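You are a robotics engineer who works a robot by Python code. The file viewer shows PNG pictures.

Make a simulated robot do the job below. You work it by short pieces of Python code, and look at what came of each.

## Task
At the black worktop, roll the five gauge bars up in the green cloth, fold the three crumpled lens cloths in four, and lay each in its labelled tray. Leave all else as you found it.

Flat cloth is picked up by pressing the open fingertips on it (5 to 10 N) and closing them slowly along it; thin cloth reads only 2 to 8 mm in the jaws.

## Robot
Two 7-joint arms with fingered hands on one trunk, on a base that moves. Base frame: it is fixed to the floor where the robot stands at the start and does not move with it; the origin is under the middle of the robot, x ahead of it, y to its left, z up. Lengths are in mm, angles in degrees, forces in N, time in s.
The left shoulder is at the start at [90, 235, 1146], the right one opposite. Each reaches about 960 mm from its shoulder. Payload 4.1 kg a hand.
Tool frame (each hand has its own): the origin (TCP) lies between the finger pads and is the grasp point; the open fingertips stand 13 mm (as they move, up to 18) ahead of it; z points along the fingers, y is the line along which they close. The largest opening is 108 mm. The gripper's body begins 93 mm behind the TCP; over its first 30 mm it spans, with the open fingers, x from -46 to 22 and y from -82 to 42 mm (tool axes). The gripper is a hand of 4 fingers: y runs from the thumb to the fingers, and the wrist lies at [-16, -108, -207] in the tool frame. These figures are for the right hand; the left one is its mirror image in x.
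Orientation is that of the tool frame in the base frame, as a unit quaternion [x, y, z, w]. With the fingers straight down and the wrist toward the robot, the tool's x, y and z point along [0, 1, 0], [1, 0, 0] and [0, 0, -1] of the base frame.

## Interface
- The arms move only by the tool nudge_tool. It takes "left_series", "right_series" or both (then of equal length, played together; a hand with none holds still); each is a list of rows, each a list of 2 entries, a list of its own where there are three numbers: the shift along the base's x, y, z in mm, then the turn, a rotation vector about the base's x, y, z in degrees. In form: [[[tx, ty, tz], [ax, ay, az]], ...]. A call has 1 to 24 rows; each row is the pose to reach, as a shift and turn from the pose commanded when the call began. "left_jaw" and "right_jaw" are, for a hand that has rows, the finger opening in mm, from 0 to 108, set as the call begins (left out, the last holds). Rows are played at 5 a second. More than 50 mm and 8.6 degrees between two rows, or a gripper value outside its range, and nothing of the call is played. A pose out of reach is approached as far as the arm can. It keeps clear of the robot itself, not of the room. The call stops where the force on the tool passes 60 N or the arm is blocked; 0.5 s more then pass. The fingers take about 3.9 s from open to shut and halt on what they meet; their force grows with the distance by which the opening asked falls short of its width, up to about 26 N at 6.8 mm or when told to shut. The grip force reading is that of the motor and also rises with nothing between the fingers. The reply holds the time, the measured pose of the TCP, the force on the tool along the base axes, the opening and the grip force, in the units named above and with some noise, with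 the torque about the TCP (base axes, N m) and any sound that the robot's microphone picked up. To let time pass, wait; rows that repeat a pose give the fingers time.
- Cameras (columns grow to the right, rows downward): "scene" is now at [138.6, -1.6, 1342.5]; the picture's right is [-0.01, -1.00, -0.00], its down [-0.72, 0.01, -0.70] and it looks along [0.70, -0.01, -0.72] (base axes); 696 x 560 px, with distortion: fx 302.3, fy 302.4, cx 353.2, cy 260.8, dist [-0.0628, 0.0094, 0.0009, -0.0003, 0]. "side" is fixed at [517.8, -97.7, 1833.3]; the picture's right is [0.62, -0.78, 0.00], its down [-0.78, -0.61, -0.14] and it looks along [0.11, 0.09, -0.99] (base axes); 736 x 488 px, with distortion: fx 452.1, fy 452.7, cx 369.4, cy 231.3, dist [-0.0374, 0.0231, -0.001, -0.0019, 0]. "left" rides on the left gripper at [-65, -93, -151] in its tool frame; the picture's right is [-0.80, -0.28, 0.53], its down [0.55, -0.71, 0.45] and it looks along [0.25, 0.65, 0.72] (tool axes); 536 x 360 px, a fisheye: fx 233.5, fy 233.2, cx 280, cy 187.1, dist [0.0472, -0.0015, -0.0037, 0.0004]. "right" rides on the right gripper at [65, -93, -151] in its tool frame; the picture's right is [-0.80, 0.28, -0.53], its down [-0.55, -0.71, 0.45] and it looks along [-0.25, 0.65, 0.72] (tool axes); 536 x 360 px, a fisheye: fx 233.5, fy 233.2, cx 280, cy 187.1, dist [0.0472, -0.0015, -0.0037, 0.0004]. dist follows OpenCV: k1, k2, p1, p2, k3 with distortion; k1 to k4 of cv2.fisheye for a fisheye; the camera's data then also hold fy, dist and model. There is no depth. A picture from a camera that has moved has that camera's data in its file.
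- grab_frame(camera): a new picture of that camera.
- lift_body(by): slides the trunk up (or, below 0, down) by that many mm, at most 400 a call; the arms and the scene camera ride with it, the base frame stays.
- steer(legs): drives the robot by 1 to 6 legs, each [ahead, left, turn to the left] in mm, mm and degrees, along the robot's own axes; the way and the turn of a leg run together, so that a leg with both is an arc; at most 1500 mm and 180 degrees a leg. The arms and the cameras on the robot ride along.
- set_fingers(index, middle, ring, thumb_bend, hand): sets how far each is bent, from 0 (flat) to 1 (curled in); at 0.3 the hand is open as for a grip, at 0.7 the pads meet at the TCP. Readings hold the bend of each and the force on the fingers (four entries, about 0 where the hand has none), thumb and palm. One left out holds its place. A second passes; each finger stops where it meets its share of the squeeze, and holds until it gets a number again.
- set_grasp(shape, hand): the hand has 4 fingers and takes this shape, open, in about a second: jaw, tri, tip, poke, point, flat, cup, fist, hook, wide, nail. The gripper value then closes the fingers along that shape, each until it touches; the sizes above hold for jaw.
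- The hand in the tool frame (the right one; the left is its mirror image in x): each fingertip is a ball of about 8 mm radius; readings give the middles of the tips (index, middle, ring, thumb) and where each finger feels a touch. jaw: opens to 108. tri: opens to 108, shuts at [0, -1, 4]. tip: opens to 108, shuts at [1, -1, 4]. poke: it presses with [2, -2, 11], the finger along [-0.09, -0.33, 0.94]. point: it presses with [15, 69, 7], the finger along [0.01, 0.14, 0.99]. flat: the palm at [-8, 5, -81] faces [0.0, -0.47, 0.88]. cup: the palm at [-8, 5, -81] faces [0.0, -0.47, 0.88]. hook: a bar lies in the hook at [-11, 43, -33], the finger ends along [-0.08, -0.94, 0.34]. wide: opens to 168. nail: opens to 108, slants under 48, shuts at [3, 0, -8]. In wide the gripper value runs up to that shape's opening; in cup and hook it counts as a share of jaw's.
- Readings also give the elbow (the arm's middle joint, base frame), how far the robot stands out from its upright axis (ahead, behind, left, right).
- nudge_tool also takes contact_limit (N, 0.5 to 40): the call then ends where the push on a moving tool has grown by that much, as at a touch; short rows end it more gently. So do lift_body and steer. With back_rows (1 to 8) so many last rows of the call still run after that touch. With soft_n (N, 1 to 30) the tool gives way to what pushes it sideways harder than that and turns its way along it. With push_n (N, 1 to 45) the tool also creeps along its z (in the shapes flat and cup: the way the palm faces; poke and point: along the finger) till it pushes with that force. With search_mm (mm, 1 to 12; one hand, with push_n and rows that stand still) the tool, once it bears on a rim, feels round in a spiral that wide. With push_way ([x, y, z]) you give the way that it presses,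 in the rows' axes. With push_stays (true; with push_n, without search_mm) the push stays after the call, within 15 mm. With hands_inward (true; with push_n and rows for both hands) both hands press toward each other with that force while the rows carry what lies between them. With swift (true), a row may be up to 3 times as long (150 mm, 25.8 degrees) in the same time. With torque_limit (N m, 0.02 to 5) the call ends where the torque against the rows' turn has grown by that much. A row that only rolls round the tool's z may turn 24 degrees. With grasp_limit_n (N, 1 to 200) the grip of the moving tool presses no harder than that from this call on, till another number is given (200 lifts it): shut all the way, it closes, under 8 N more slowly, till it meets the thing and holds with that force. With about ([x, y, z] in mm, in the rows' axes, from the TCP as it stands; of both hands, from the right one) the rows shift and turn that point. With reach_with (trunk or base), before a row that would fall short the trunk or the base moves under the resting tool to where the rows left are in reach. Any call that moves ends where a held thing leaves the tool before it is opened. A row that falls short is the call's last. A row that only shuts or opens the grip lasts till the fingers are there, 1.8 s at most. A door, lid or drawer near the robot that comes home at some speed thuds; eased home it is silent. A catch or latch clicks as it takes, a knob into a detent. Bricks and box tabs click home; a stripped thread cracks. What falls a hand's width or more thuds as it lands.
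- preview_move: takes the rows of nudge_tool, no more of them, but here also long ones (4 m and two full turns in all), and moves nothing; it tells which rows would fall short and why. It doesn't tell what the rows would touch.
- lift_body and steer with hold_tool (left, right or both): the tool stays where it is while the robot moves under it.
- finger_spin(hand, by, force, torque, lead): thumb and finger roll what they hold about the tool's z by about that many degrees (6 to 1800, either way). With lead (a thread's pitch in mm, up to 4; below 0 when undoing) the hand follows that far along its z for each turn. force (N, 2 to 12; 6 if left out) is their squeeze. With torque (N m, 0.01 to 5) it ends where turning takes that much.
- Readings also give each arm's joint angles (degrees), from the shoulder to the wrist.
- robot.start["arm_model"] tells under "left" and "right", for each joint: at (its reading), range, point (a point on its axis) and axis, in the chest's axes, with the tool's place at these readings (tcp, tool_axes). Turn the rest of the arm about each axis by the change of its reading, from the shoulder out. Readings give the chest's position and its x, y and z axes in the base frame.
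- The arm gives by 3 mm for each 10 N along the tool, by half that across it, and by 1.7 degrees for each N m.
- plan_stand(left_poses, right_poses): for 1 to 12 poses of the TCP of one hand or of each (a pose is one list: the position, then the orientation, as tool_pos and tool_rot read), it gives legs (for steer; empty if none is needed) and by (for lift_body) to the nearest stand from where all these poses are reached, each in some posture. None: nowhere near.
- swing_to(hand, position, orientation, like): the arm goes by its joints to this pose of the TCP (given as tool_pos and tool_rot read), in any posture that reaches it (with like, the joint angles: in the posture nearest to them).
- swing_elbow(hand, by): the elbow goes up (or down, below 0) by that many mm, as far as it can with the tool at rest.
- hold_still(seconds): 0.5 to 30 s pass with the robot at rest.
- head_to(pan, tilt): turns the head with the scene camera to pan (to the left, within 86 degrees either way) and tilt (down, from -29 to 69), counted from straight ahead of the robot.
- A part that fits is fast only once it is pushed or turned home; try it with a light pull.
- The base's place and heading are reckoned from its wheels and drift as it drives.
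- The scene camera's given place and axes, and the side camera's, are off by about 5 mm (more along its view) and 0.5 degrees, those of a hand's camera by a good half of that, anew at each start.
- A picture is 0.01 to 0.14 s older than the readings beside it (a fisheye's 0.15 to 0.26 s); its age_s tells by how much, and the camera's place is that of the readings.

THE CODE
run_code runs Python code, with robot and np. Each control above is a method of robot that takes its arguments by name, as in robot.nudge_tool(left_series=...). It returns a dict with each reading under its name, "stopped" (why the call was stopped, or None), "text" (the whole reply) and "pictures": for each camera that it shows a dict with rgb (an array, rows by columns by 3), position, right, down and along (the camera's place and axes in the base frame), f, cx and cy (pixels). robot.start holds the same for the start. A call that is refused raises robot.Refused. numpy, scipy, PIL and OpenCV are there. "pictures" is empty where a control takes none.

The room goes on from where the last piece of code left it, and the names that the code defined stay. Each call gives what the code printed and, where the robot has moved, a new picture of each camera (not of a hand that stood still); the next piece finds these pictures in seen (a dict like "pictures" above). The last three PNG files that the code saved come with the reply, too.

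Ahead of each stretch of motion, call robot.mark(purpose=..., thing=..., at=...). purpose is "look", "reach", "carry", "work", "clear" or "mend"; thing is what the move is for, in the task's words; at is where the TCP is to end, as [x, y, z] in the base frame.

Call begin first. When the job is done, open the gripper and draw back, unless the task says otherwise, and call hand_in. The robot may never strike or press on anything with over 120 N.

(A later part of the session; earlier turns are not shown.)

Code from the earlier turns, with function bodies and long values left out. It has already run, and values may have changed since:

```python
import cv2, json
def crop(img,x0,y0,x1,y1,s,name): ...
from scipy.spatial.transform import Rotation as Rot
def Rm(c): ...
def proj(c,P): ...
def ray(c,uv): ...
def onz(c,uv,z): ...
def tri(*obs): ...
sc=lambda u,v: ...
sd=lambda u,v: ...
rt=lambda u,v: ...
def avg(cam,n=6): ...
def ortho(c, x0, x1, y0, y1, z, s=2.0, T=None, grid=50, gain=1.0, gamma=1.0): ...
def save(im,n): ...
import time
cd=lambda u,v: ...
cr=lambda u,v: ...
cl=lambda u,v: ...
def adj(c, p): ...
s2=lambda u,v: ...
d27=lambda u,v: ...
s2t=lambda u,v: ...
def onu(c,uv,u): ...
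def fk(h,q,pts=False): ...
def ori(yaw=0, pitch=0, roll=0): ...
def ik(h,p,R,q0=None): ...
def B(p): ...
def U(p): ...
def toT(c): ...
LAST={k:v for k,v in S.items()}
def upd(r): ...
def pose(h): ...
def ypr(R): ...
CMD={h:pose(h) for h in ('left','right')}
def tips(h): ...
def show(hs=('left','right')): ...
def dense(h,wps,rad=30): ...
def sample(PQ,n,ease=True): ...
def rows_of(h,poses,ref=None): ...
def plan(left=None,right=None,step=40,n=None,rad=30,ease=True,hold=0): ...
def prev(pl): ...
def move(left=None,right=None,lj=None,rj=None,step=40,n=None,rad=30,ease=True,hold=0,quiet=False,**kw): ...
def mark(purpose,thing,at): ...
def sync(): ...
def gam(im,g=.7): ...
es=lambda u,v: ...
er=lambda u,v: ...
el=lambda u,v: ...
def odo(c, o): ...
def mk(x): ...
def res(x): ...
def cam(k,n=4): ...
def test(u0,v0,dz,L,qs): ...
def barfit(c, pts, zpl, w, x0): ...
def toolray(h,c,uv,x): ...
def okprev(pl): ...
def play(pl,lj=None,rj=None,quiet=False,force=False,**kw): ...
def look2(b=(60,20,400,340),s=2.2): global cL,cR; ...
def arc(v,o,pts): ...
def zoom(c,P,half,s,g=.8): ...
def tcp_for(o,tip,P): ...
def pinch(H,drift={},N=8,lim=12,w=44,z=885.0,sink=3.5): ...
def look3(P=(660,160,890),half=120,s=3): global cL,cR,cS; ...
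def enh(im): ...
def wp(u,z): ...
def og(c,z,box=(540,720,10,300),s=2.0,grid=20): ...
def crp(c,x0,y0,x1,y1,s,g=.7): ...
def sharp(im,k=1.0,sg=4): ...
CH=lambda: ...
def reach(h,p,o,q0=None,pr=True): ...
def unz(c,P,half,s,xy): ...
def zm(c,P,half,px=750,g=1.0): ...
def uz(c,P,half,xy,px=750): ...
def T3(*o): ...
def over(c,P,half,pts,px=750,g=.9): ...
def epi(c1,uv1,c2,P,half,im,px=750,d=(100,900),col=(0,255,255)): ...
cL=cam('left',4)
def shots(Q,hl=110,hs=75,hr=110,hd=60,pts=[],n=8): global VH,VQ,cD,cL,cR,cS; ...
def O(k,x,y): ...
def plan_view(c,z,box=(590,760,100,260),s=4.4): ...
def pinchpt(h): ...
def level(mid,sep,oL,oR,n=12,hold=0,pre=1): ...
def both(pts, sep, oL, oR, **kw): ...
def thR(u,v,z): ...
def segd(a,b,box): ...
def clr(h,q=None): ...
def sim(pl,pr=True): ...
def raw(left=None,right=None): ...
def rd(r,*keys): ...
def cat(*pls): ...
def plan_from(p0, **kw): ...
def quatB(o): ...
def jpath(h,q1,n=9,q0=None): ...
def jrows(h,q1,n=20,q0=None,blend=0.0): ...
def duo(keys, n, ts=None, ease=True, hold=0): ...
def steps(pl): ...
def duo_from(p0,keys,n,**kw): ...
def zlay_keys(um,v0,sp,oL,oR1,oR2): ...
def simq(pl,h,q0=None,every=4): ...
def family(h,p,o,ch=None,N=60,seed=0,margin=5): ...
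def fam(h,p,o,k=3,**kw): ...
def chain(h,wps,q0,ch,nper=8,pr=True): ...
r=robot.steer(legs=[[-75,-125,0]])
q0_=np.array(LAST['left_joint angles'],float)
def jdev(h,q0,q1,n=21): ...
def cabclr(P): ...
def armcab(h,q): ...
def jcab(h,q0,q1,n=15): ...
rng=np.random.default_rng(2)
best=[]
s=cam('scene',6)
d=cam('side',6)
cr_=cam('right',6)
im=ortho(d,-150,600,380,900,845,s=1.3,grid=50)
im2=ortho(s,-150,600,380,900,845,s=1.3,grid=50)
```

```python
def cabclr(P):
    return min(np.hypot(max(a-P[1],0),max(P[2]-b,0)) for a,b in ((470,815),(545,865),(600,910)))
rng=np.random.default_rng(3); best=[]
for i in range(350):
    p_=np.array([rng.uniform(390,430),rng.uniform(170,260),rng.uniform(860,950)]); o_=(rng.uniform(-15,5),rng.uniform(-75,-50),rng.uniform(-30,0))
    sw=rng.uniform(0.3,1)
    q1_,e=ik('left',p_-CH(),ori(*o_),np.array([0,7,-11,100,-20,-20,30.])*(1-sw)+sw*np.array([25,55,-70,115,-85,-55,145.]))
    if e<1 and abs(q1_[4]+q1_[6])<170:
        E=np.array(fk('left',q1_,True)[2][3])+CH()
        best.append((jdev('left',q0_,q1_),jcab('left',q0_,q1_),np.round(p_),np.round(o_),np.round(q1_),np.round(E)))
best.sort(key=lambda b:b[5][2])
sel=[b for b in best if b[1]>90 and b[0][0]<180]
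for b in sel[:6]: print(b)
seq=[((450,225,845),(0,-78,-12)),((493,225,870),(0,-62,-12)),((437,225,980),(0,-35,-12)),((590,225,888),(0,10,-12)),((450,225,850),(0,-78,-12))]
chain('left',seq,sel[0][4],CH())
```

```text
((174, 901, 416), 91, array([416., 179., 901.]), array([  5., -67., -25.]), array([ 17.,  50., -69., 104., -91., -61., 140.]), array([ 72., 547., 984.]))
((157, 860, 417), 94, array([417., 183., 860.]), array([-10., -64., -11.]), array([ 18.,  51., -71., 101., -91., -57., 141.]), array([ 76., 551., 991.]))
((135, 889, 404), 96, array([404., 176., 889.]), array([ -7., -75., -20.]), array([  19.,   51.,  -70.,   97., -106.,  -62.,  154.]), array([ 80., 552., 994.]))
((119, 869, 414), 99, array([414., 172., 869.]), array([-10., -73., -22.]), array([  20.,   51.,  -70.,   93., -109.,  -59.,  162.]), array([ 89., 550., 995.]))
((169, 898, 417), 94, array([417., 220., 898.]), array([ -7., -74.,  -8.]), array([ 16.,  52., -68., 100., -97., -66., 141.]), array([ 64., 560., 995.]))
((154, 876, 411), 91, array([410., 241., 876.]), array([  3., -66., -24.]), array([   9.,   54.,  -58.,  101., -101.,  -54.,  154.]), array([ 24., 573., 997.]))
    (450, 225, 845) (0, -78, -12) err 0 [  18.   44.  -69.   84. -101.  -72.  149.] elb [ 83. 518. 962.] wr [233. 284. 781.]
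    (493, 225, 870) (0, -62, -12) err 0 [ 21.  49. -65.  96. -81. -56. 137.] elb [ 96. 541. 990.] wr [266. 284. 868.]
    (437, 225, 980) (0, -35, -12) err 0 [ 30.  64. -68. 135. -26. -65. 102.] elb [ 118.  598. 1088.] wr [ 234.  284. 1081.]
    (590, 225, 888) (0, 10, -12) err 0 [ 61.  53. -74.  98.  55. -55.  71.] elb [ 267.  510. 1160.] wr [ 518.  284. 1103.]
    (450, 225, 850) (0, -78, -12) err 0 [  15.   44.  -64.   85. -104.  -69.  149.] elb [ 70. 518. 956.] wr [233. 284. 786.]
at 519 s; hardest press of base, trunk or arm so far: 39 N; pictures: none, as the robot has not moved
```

```python
p_=np.array([410,200,880.]); o_=(-4,-72,-16)
q1_,e=ik('left',p_-CH(),ori(*o_),np.array([19,51,-70,97,-104,-62,150.])); print(np.round(q1_),jdev('left',q0_,q1_),jcab('left',q0_,q1_))
mark('reach','pink lens cloth',p_)
r=robot.swing_to(hand='left',position=B(p_).tolist(),orientation=quatB(o_).tolist(),like=q1_.tolist()); upd(r); sync()
print(r['stopped'], r['text'].split('\n')[-2:]); show(); print(tips('left'))
shots((483,225,860),hl=110,hs=55,hr=70,hd=60,n=8)
```

```text
[ 16.  51. -68.  99. -99. -63. 146.] (160, 880, 410) 90
Traceback (most recent call last):
  File "code206", line 5, in <module>
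    r=robot.swing_to(hand='left',position=B(p_).tolist(),orientation=quatB(o_).tolist(),like=q1_.tolist()); upd(r); sync()
Refused: it found no way there; nothing moved
at 519 s; hardest press of base, trunk or arm so far: 39 N; pictures: scene, side
```

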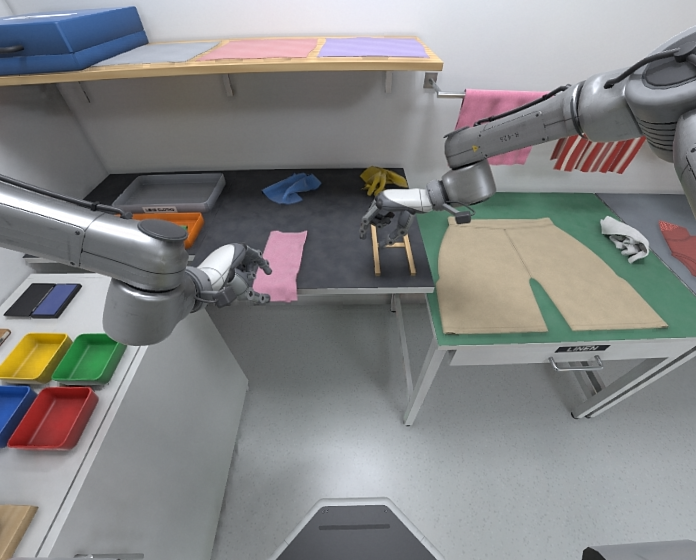

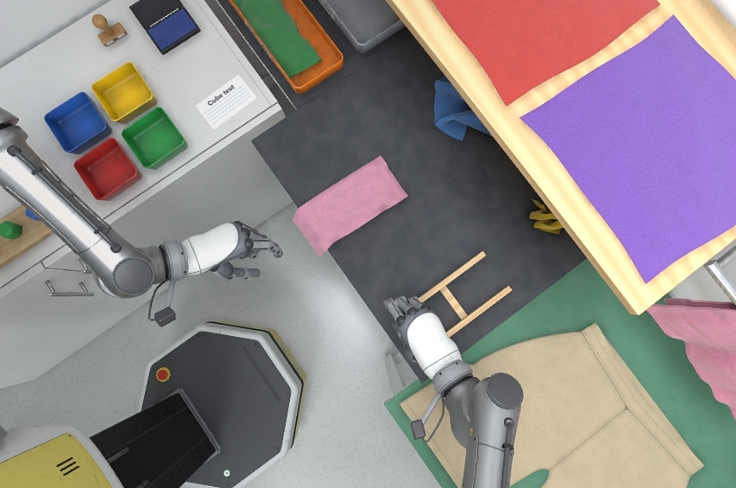

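```python
p_=np.array([410,190,880.]); o_=(-6,-72,-20)
q1_,e=ik('left',p_-CH(),ori(*o_),np.array([20,51,-70,95,-106,-60,155.])); print(np.round(q1_),jdev('left',q0_,q1_),jcab('left',q0_,q1_))
jpath('left',q1_,n=11)
for bl_ in (0.0,0.5,1.0):
    pl=jrows('left',q1_,n=40,blend=bl_); steps(pl); print(bl_,okprev(pl))
```

```text
[  18.   52.  -69.   97. -103.  -61.  154.] (142, 880, 410) 96
[ 404.  200. 1015.] elb [ 221.  545. 1378.] wr [ 243.  289. 1161.] z [ 0.3 -0.4 -0.9] clr 454
[378. 159. 979.] elb [ 234.  546. 1341.] wr [ 253.  284. 1132.] z [ 0.1 -0.7 -0.7] clr 496
[357. 123. 959.] elb [ 241.  549. 1301.] wr [ 259.  279. 1103.] z [ 0.  -0.9 -0.5] clr 491
[346.  93. 949.] elb [ 243.  552. 1259.] wr [ 263.  275. 1072.] z [ 0.1 -1.  -0.2] clr 492
[344.  74. 944.] elb [ 238.  555. 1216.] wr [ 265.  272. 1040.] z [ 0.3 -0.9  0.1] clr 502
[351.  64. 939.] elb [ 226.  557. 1173.] wr [ 264.  270. 1008.] z [ 0.6 -0.8  0.1] clr 522
[362.  64. 932.] elb [ 208.  559. 1132.] wr [260. 270. 975.] z [ 0.8 -0.6  0.1] clr 538
[376.  74. 922.] elb [ 183.  561. 1092.] wr [253. 272. 941.] z [ 0.9 -0.5 -0.1] clr 534
[391.  96. 911.] elb [ 152.  561. 1056.] wr [243. 278. 906.] z [ 0.9 -0.4 -0.2] clr 531
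[404. 134. 897.] elb [ 116.  559. 1023.] wr [227. 286. 871.] z [ 0.9 -0.4 -0.3] clr 531
[410. 190. 880.] elb [ 74. 557. 996.] wr [207. 298. 835.] z [ 0.9 -0.4 -0.3] clr 539
left max step 12 deg 11.0
PREVIEW: left hand would fall short: row 14, 15, 16, 17, 18, 19, 20, 21, 22, 23, 24 (row 14: joint 5 at its end (1 is at the shoulder); short by 5.0 mm and 176.0 degrees; another posture of the arm reaches the last pose; with reach_with the robot looks for a place from which the rows are in reach)
left fingertips at the last pose, as now bent (base frame): [[462.0, 64.0, 905.0], [419.0, 111.0, 890.0], [424.0, 131.0, 887.0], [446.0, 74.0, 852.0]]
0.0 False
left max step 7 deg 11.0
PREVIEW: left hand would fall short: row 14, 15, 16, 17, 18, 19, 20, 21, 22 (row 14: joint 5, 7 at its end (1 is at the shoulder); short by 4.0 mm and 119.0 degrees; another posture of the arm reaches the last pose; with reach_with the robot looks for a place from which the rows are in reach)
left fingertips at the last pose, as now bent (base frame): [[462.0, 64.0, 905.0], [419.0, 111.0, 890.0], [424.0, 131.0, 887.0], [446.0, 74.0, 852.0]]
0.5 False
left max step 4 deg 11.0
PREVIEW: left hand would fall short: row 14, 15, 16, 17, 18, 19, 20, 21 (row 14: joint 5, 7 at its end (1 is at the shoulder); short by 4.0 mm and 99.0 degrees; another posture of the arm reaches the last pose; with reach_with the robot looks for a place from which the rows are in reach)
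left fingertips at the last pose, as now bent (base frame): [[462.0, 64.0, 905.0], [419.0, 111.0, 890.0], [424.0, 131.0, 887.0], [446.0, 74.0, 852.0]]
1.0 False
at 519 s; hardest press of base, trunk or arm so far: 39 N; pictures: scene, side
```

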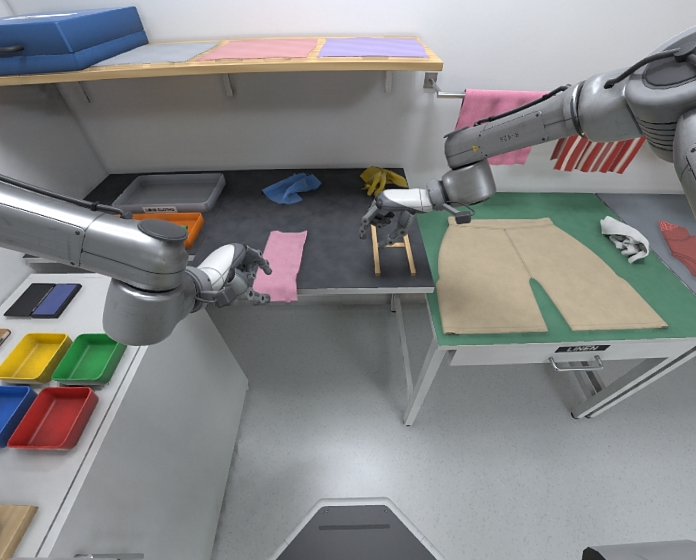

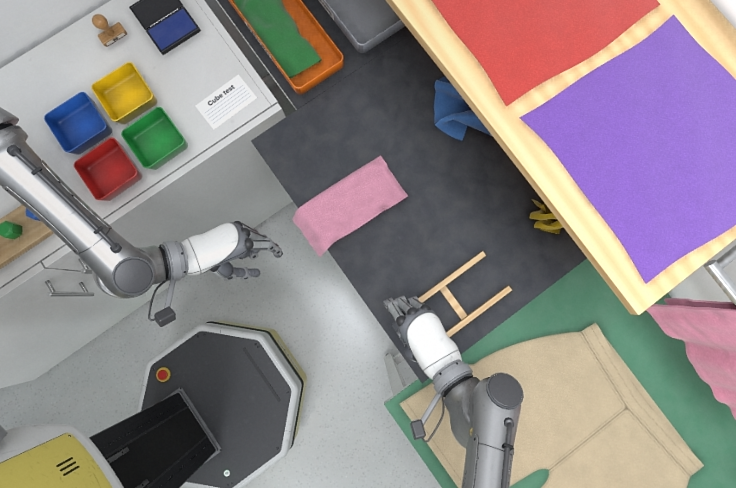

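```python
def jrows(h,q1,n=20,q0=None,blend=0.0,ease=0.6):
    q0=np.array(LAST[h+'_joint angles'],float) if q0 is None else q0
    rows=[]
    pa,Ra=fk(h,q0); pa=pa+CH(); e0=CMD[h][0]-pa
    pb=fk(h,q1)[0]+CH()
    for i in range(1,n+1):
        f_=i/n; f_=f_*f_*(3-2*f_)*ease+(1-ease)*f_
        p_,R_=fk(h,q0+(q1-q0)*f_); p_=p_+CH()
        lin=pa+(pb-pa)*f_
        rows.append((p_*(1-blend)+lin*blend+e0*(1-f_),R_))
    return {h:rows}
plF=jrows('left',q1_,n=46,blend=0.4,ease=0.0); steps(plF)
pa={'left':plF['left'][:23]}; pb={'left':plF['left'][23:]}
print(np.degrees(Rot.from_matrix(pa['left'][-1][1]@CMD['left'][1].T).magnitude()), np.degrees(Rot.from_matrix(pb['left'][-1][1]@pa['left'][-1][1].T).magnitude()))
if okprev(pa):
    mark('reach','pink lens cloth',(410,190,880))
    r=play(pa)
    print('want',np.round((q0_+q1_)/2))
    steps(pb)
    if okprev(pb):
        r=play(pb); print(tips('left'))
        shots((483,225,860),hl=110,hs=55,hr=70,hd=60,n=8)
```

```text
left max step 9 deg 7.3
161.24300685501737 155.69603277561168
left joints allow a turn about the tool's z of: [10.0, -150.0]|hardest press of base, trunk or arm so far: 39 N
left p [373.9 117.7 940.5] ypr [-133.4   55.1  103.8] F [-2.   3.9  0.2] w 38.2 g 0.0 ff [0.0, 0.0, 0.0, 0.0, 0.0, 0.0] q [  84   60 -126  113 -110  -29   38] elb [ 266.  523. 1277.]
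want [  59.   62.  -90.  120. -133.   -2.   54.]
left max step 9 deg 7.3
left joints allow a turn about the tool's z of: [130.0, -180.0]|hardest press of base, trunk or arm so far: 39 N
left p [409.9 189.9 879.8] ypr [ -5.5 -72.2 -20.4] F [-0.2  1.6  2.2] w 38.2 g 0.2 ff [0.0, 0.0, 0.0, 0.0, 0.0, 0.0] q [  45   52 -110   97  -84  -88  152] elb [ 194.  535. 1067.]
[[422.7 186.2 905.6]
 [368.9 220.4 889.9]
 [367.6 240.3 887.2]
 [404.8 190.9 852. ]]
at 529 s; hardest press of base, trunk or arm so far: 39 N; pictures: scene, left, side, a.png, b.png
```

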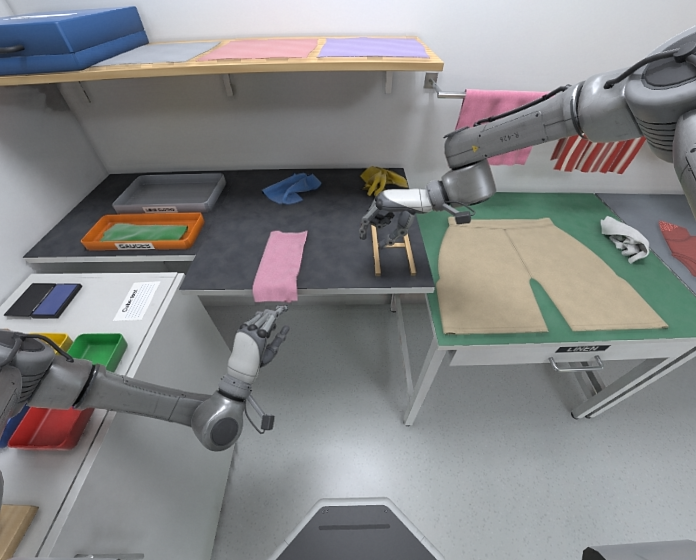

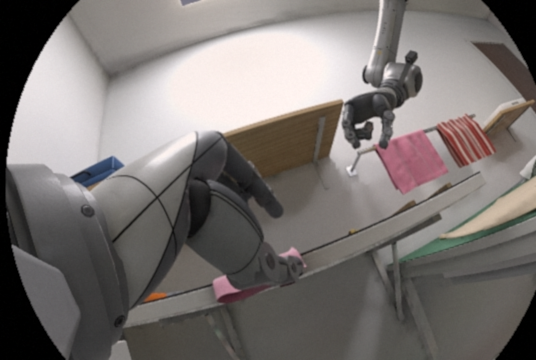

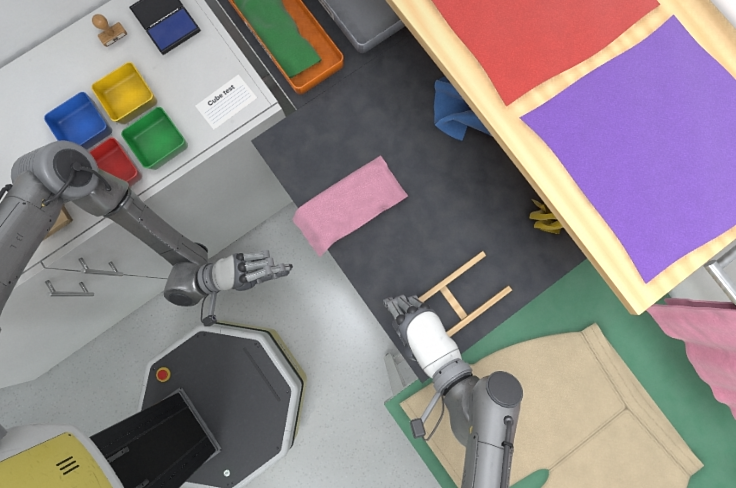

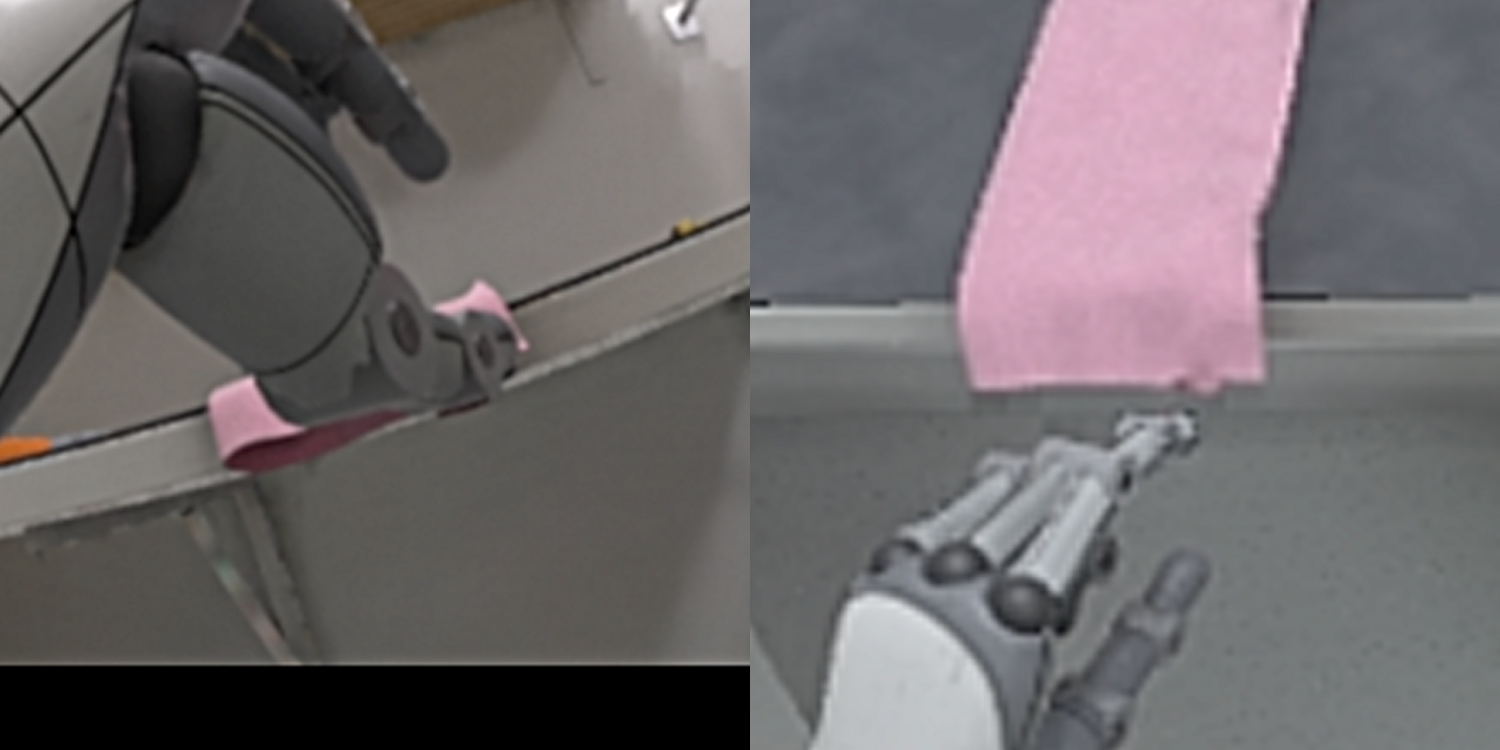

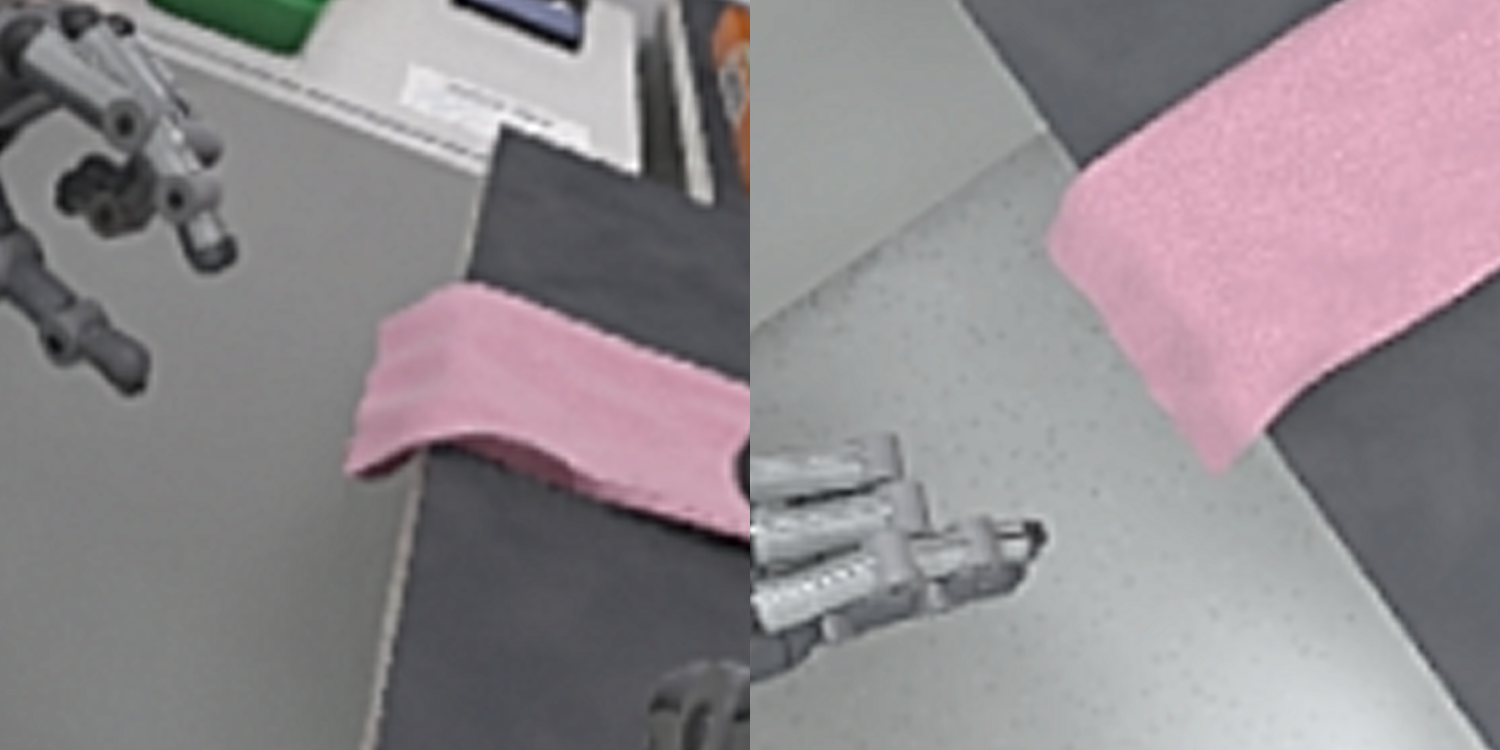

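```python
def onu_(c,uv,u):
    p1=onz(c,uv,800.); p2=onz(c,uv,900.)
    return p1+(p2-p1)*(u-p1[0])/(p2[0]-p1[0])
for nm,xy in [('low1',(260,470)),('low2',(330,455)),('low3',(400,418)),('low4',(470,408)),('top1',(300,430)),('corner',(524,348)),('edge under',(600,350)),('edge under',(130,505))]:
    print(nm,onu_(*O('L',*xy),487 if not nm.startswith('edge') else 511))
print('right corner',T3(O('L',524,348),O('S',1263,380),O('R',345,473),O('D',1218,472)))
print('index',T3(O('L',422,155),O('S',1170,428),O('R',215,252),O('D',1020,550)),'thumb',T3(O('S',1187,570),O('R',125,372)))
print(onz(*O('D',1000,55),872),onz(*O('D',1400,615),872))
```

```text
low1 [487.  271.8 841.9]
low2 [487.  247.9 839.9]
low3 [487.  222.3 844.3]
low4 [487.  199.8 839.7]
top1 [487.  254.8 850.7]
corner [487.  176.5 852. ]
edge under [511.  149.1 842.4]
edge under [511.  330.5 842.4]
[486.3 177.8 851.8] [1.3 0.6 3.3 3.9]
right corner [486.3 177.8 851.8]
[423.9 189.9 906.8] [1.  2.7 1.7 1. ]
[405.1 192.  852.1] [2.4 2.4]
index [423.9 189.9 906.8] thumb [405.1 192.  852.1]
[511.6 340.4 872. ] [512.7 101.4 872. ]
at 529 s; hardest press of base, trunk or arm so far: 39 N; pictures: none, as the robot has not moved
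```

```python
oE=(0,-72,-14)
mark('reach','pink lens cloth',(490,233,875))
pl=plan(left=[((462,236,859),oE),((502,233,859),oE)],n=9,rad=20)
sim(pl)
r=play(pl,lj=54)
print(tips('left'))
shots((490,232,860),hl=80,hs=45,hr=45,hd=45,n=6)
```

```text
left min shelf clearance of arm axis 500 ik err 0 end q [  45   48 -105   85  -73  -86  154] elbow [ 208.  517. 1057.] lowest elbow 1055
left joints allow a turn about the tool's z of: [160.0, -170.0]|hardest press of base, trunk or arm so far: 39 N
left p [502.3 232.6 859.2] ypr [  0.6 -72.1 -14.4] F [-2.7  2.5  1. ] w 50.4 g 0.1 ff [0.1, 0.0, 0.0, 0.1, 0.0, 0.1] q [  45   48 -105   85  -74  -87  153] elb [ 205.  517. 1057.]
[[517.2 231.6 889.9]
 [456.  253.7 870.2]
 [450.6 273.1 868.1]
 [494.8 234.1 825.4]]
at 532 s; hardest press of base, trunk or arm so far: 39 N; pictures: scene, left, side, a.png, b.png
```

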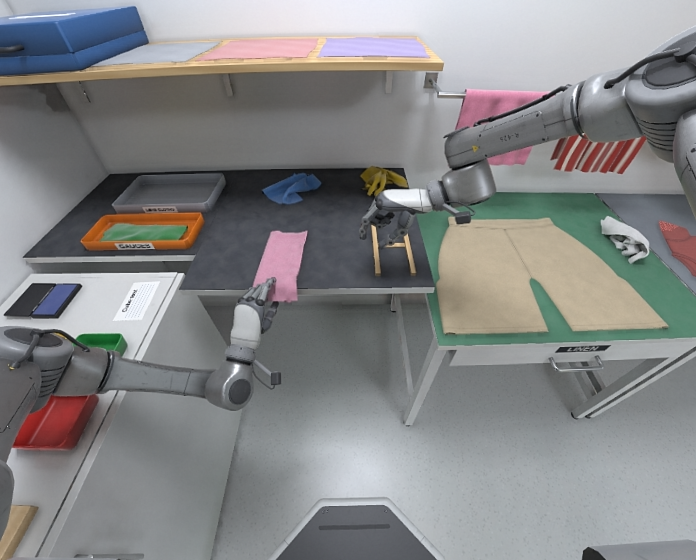

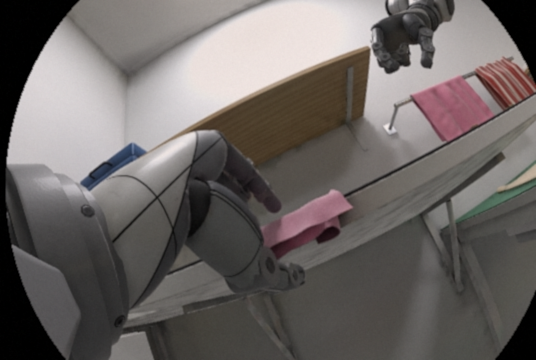

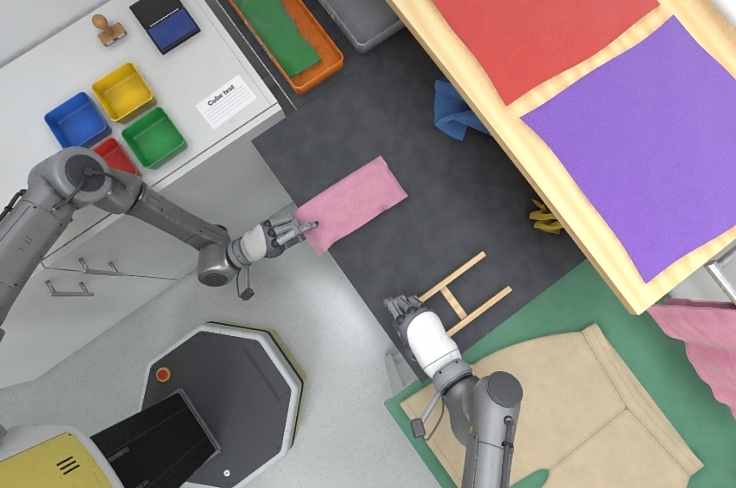

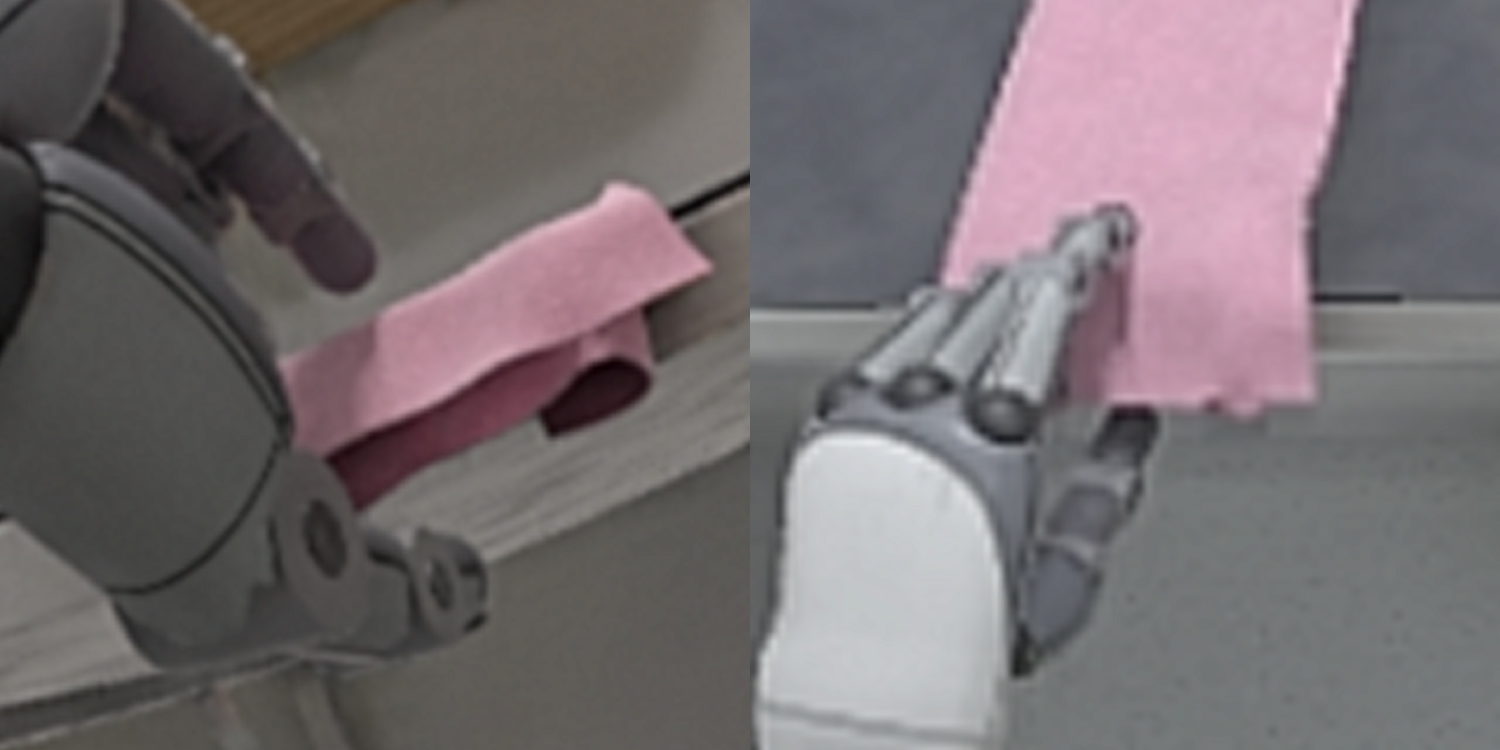

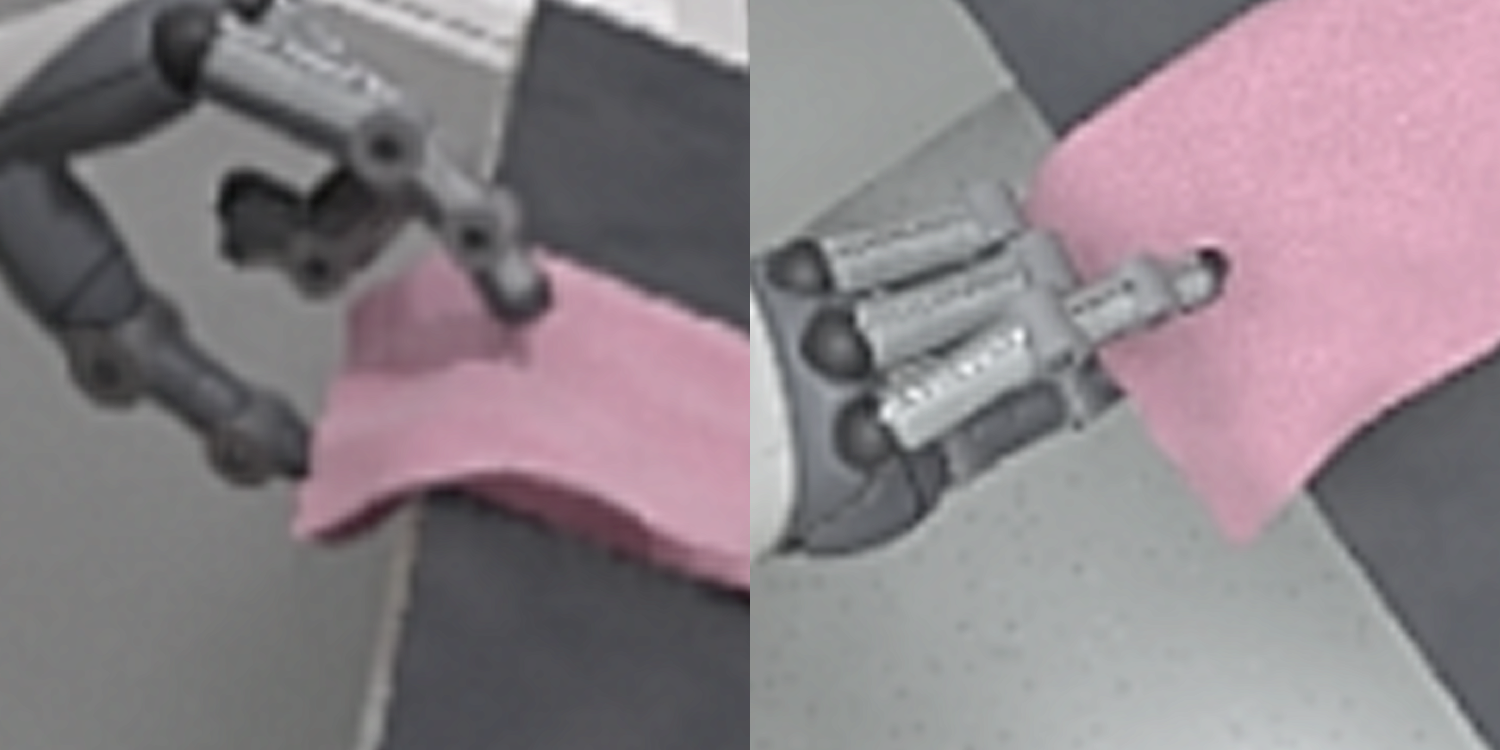

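```python
print(U(cL['position']) if abs(cL['position'][1]-150)>100 else cL['position'])
for xy in [(370,500),(400,478),(480,440),(540,410)]:
    print([np.round(onz(*O('L',*xy),z_)) for z_ in (841,844,847)])
print('top',[np.round(onz(*O('L',*xy),852)) for xy in [(340,447),(420,410),(500,368)]])
```

```text
[314.4 205.2 818.6]
[array([489., 240., 841.]), array([512., 245., 844.]), array([535., 250., 847.])]
[array([478., 233., 841.]), array([500., 236., 844.]), array([522., 240., 847.])]
[array([476., 219., 841.]), array([497., 221., 844.]), array([519., 223., 847.])]
[array([473., 209., 841.]), array([494., 210., 844.]), array([515., 210., 847.])]
top [array([494., 243., 852.]), array([493., 228., 852.]), array([488., 213., 852.])]
at 532 s; hardest press of base, trunk or arm so far: 39 N; pictures: none, as the robot has not moved
```

```python
fs=np.arange(1,10)/9
wps=[((np.interp(f_,[0,0.2,0.5,1],[502,503.3,500.6,490]),233,859+19*f_),oE) for f_ in fs]
wps+=[wps[-1]]*2
r=play(raw(left=wps),lj=0,grasp_limit_n=12)
print(tips('left'))
shots((490,232,870),hl=80,hs=45,hr=45,hd=45,n=6)
```

```text
left joints allow a turn about the tool's z of: [150.0, -170.0]|hardest press of base, trunk or arm so far: 39 N
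left p [489.7 232.4 877.6] ypr [  0.4 -72.  -14.2] F [-0.5  1.1  0.4] w 0.0 g 12.2 ff [0.1, 0.0, 0.0, 0.0, 0.0, 0.1] q [  46   50 -105   90  -73  -88  151] elb [ 203.  527. 1069.]
[[494.1 229.6 879.8]
 [438.6 254.  889.6]
 [434.3 274.7 887.3]
 [490.4 230.6 865.3]]
at 534 s; hardest press of base, trunk or arm so far: 39 N; pictures: scene, left, side, a.png, b.png
```

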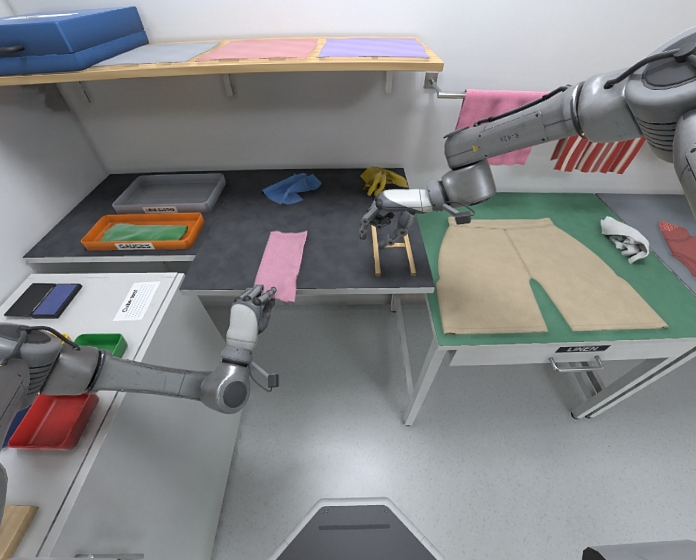

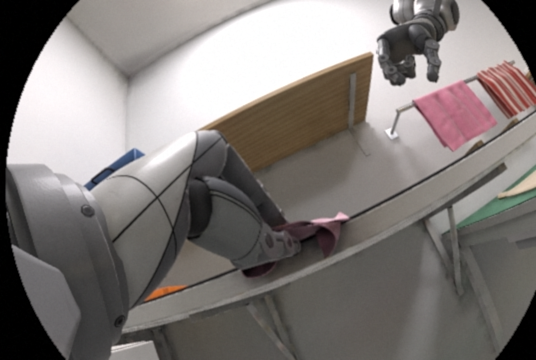

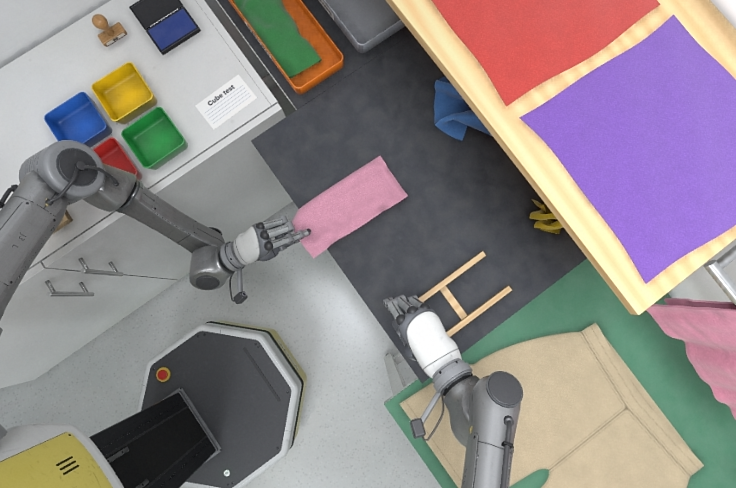

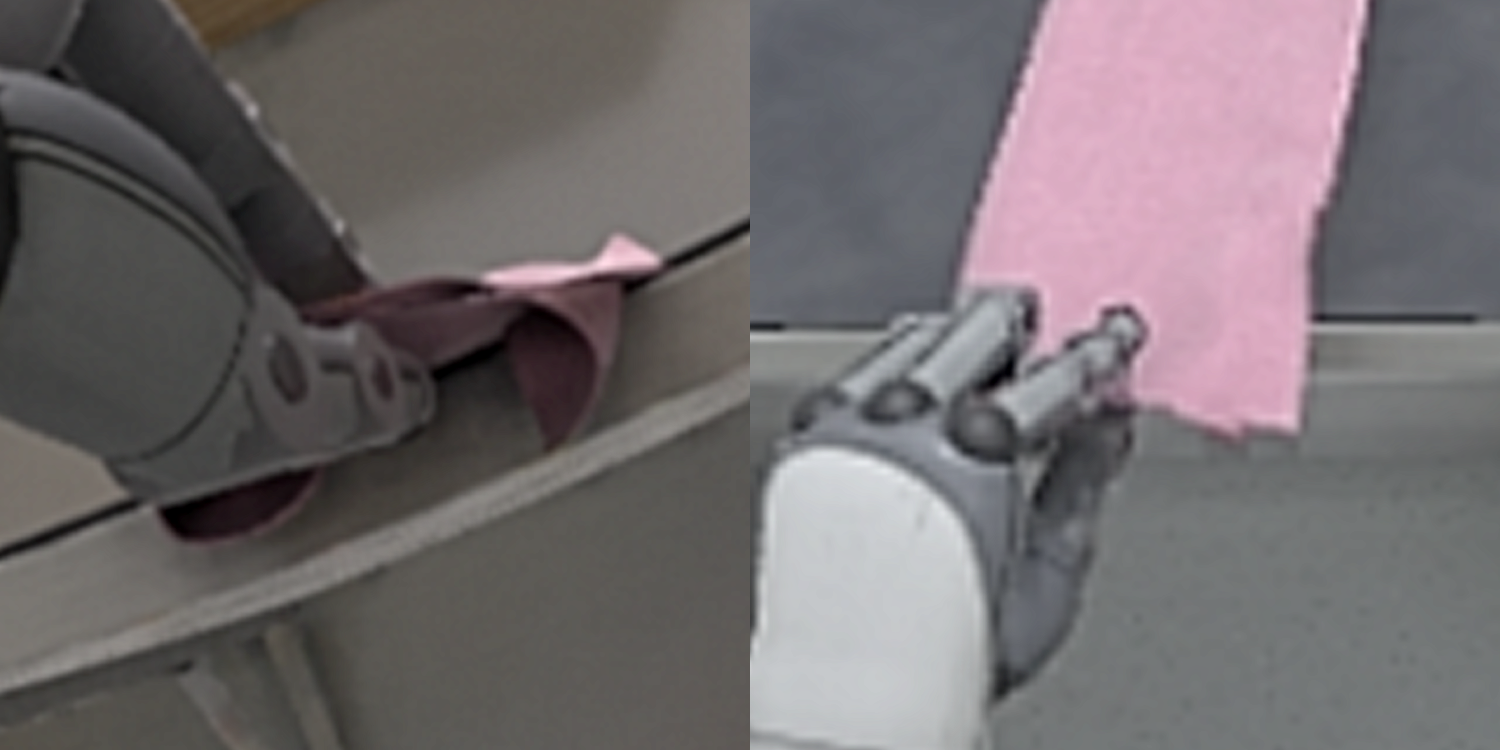

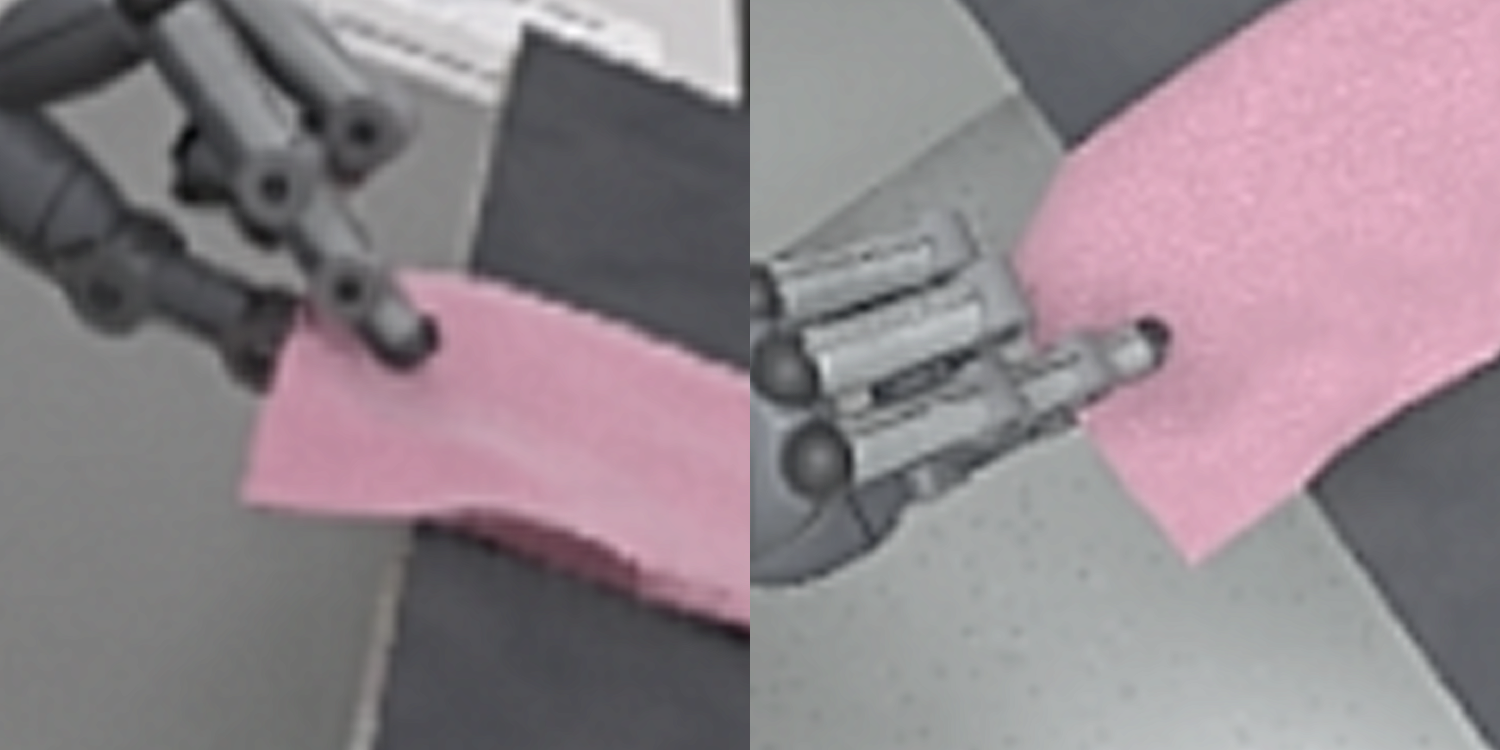

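```python
mark('work','pink lens cloth',(455,233,1000))
pl=plan(left=[((466,233,925),(0,-52,-14)),((455,233,998),(0,-25,-14))],n=13,rad=40)
steps(pl); sim(pl)
r=play(pl)
time.sleep(1.5)
shots((520,232,920),hl=130,hs=55,hr=90,hd=70,n=6)
```

```text
left max step 12 deg 4.3
left min shelf clearance of arm axis 424 ik err 0 end q [  71   75 -107  136  -14  -60  127] elbow [ 188.  596. 1263.] lowest elbow 1073
left joints allow a turn about the tool's z of: [350.0, -80.0]|hardest press of base, trunk or arm so far: 39 N
left p [455.1 231.9 998.5] ypr [  0.  -25.1 -14. ] F [-2.6  0.1 -1.5] w 0.0 g 12.2 ff [0.0, 0.1, 0.0, 0.0, 0.1, 0.1] q [  71   75 -106  136  -14  -61  126] elb [ 184.  596. 1261.]
at 538 s; hardest press of base, trunk or arm so far: 39 N; pictures: scene, left, side, a.png, b.png
```

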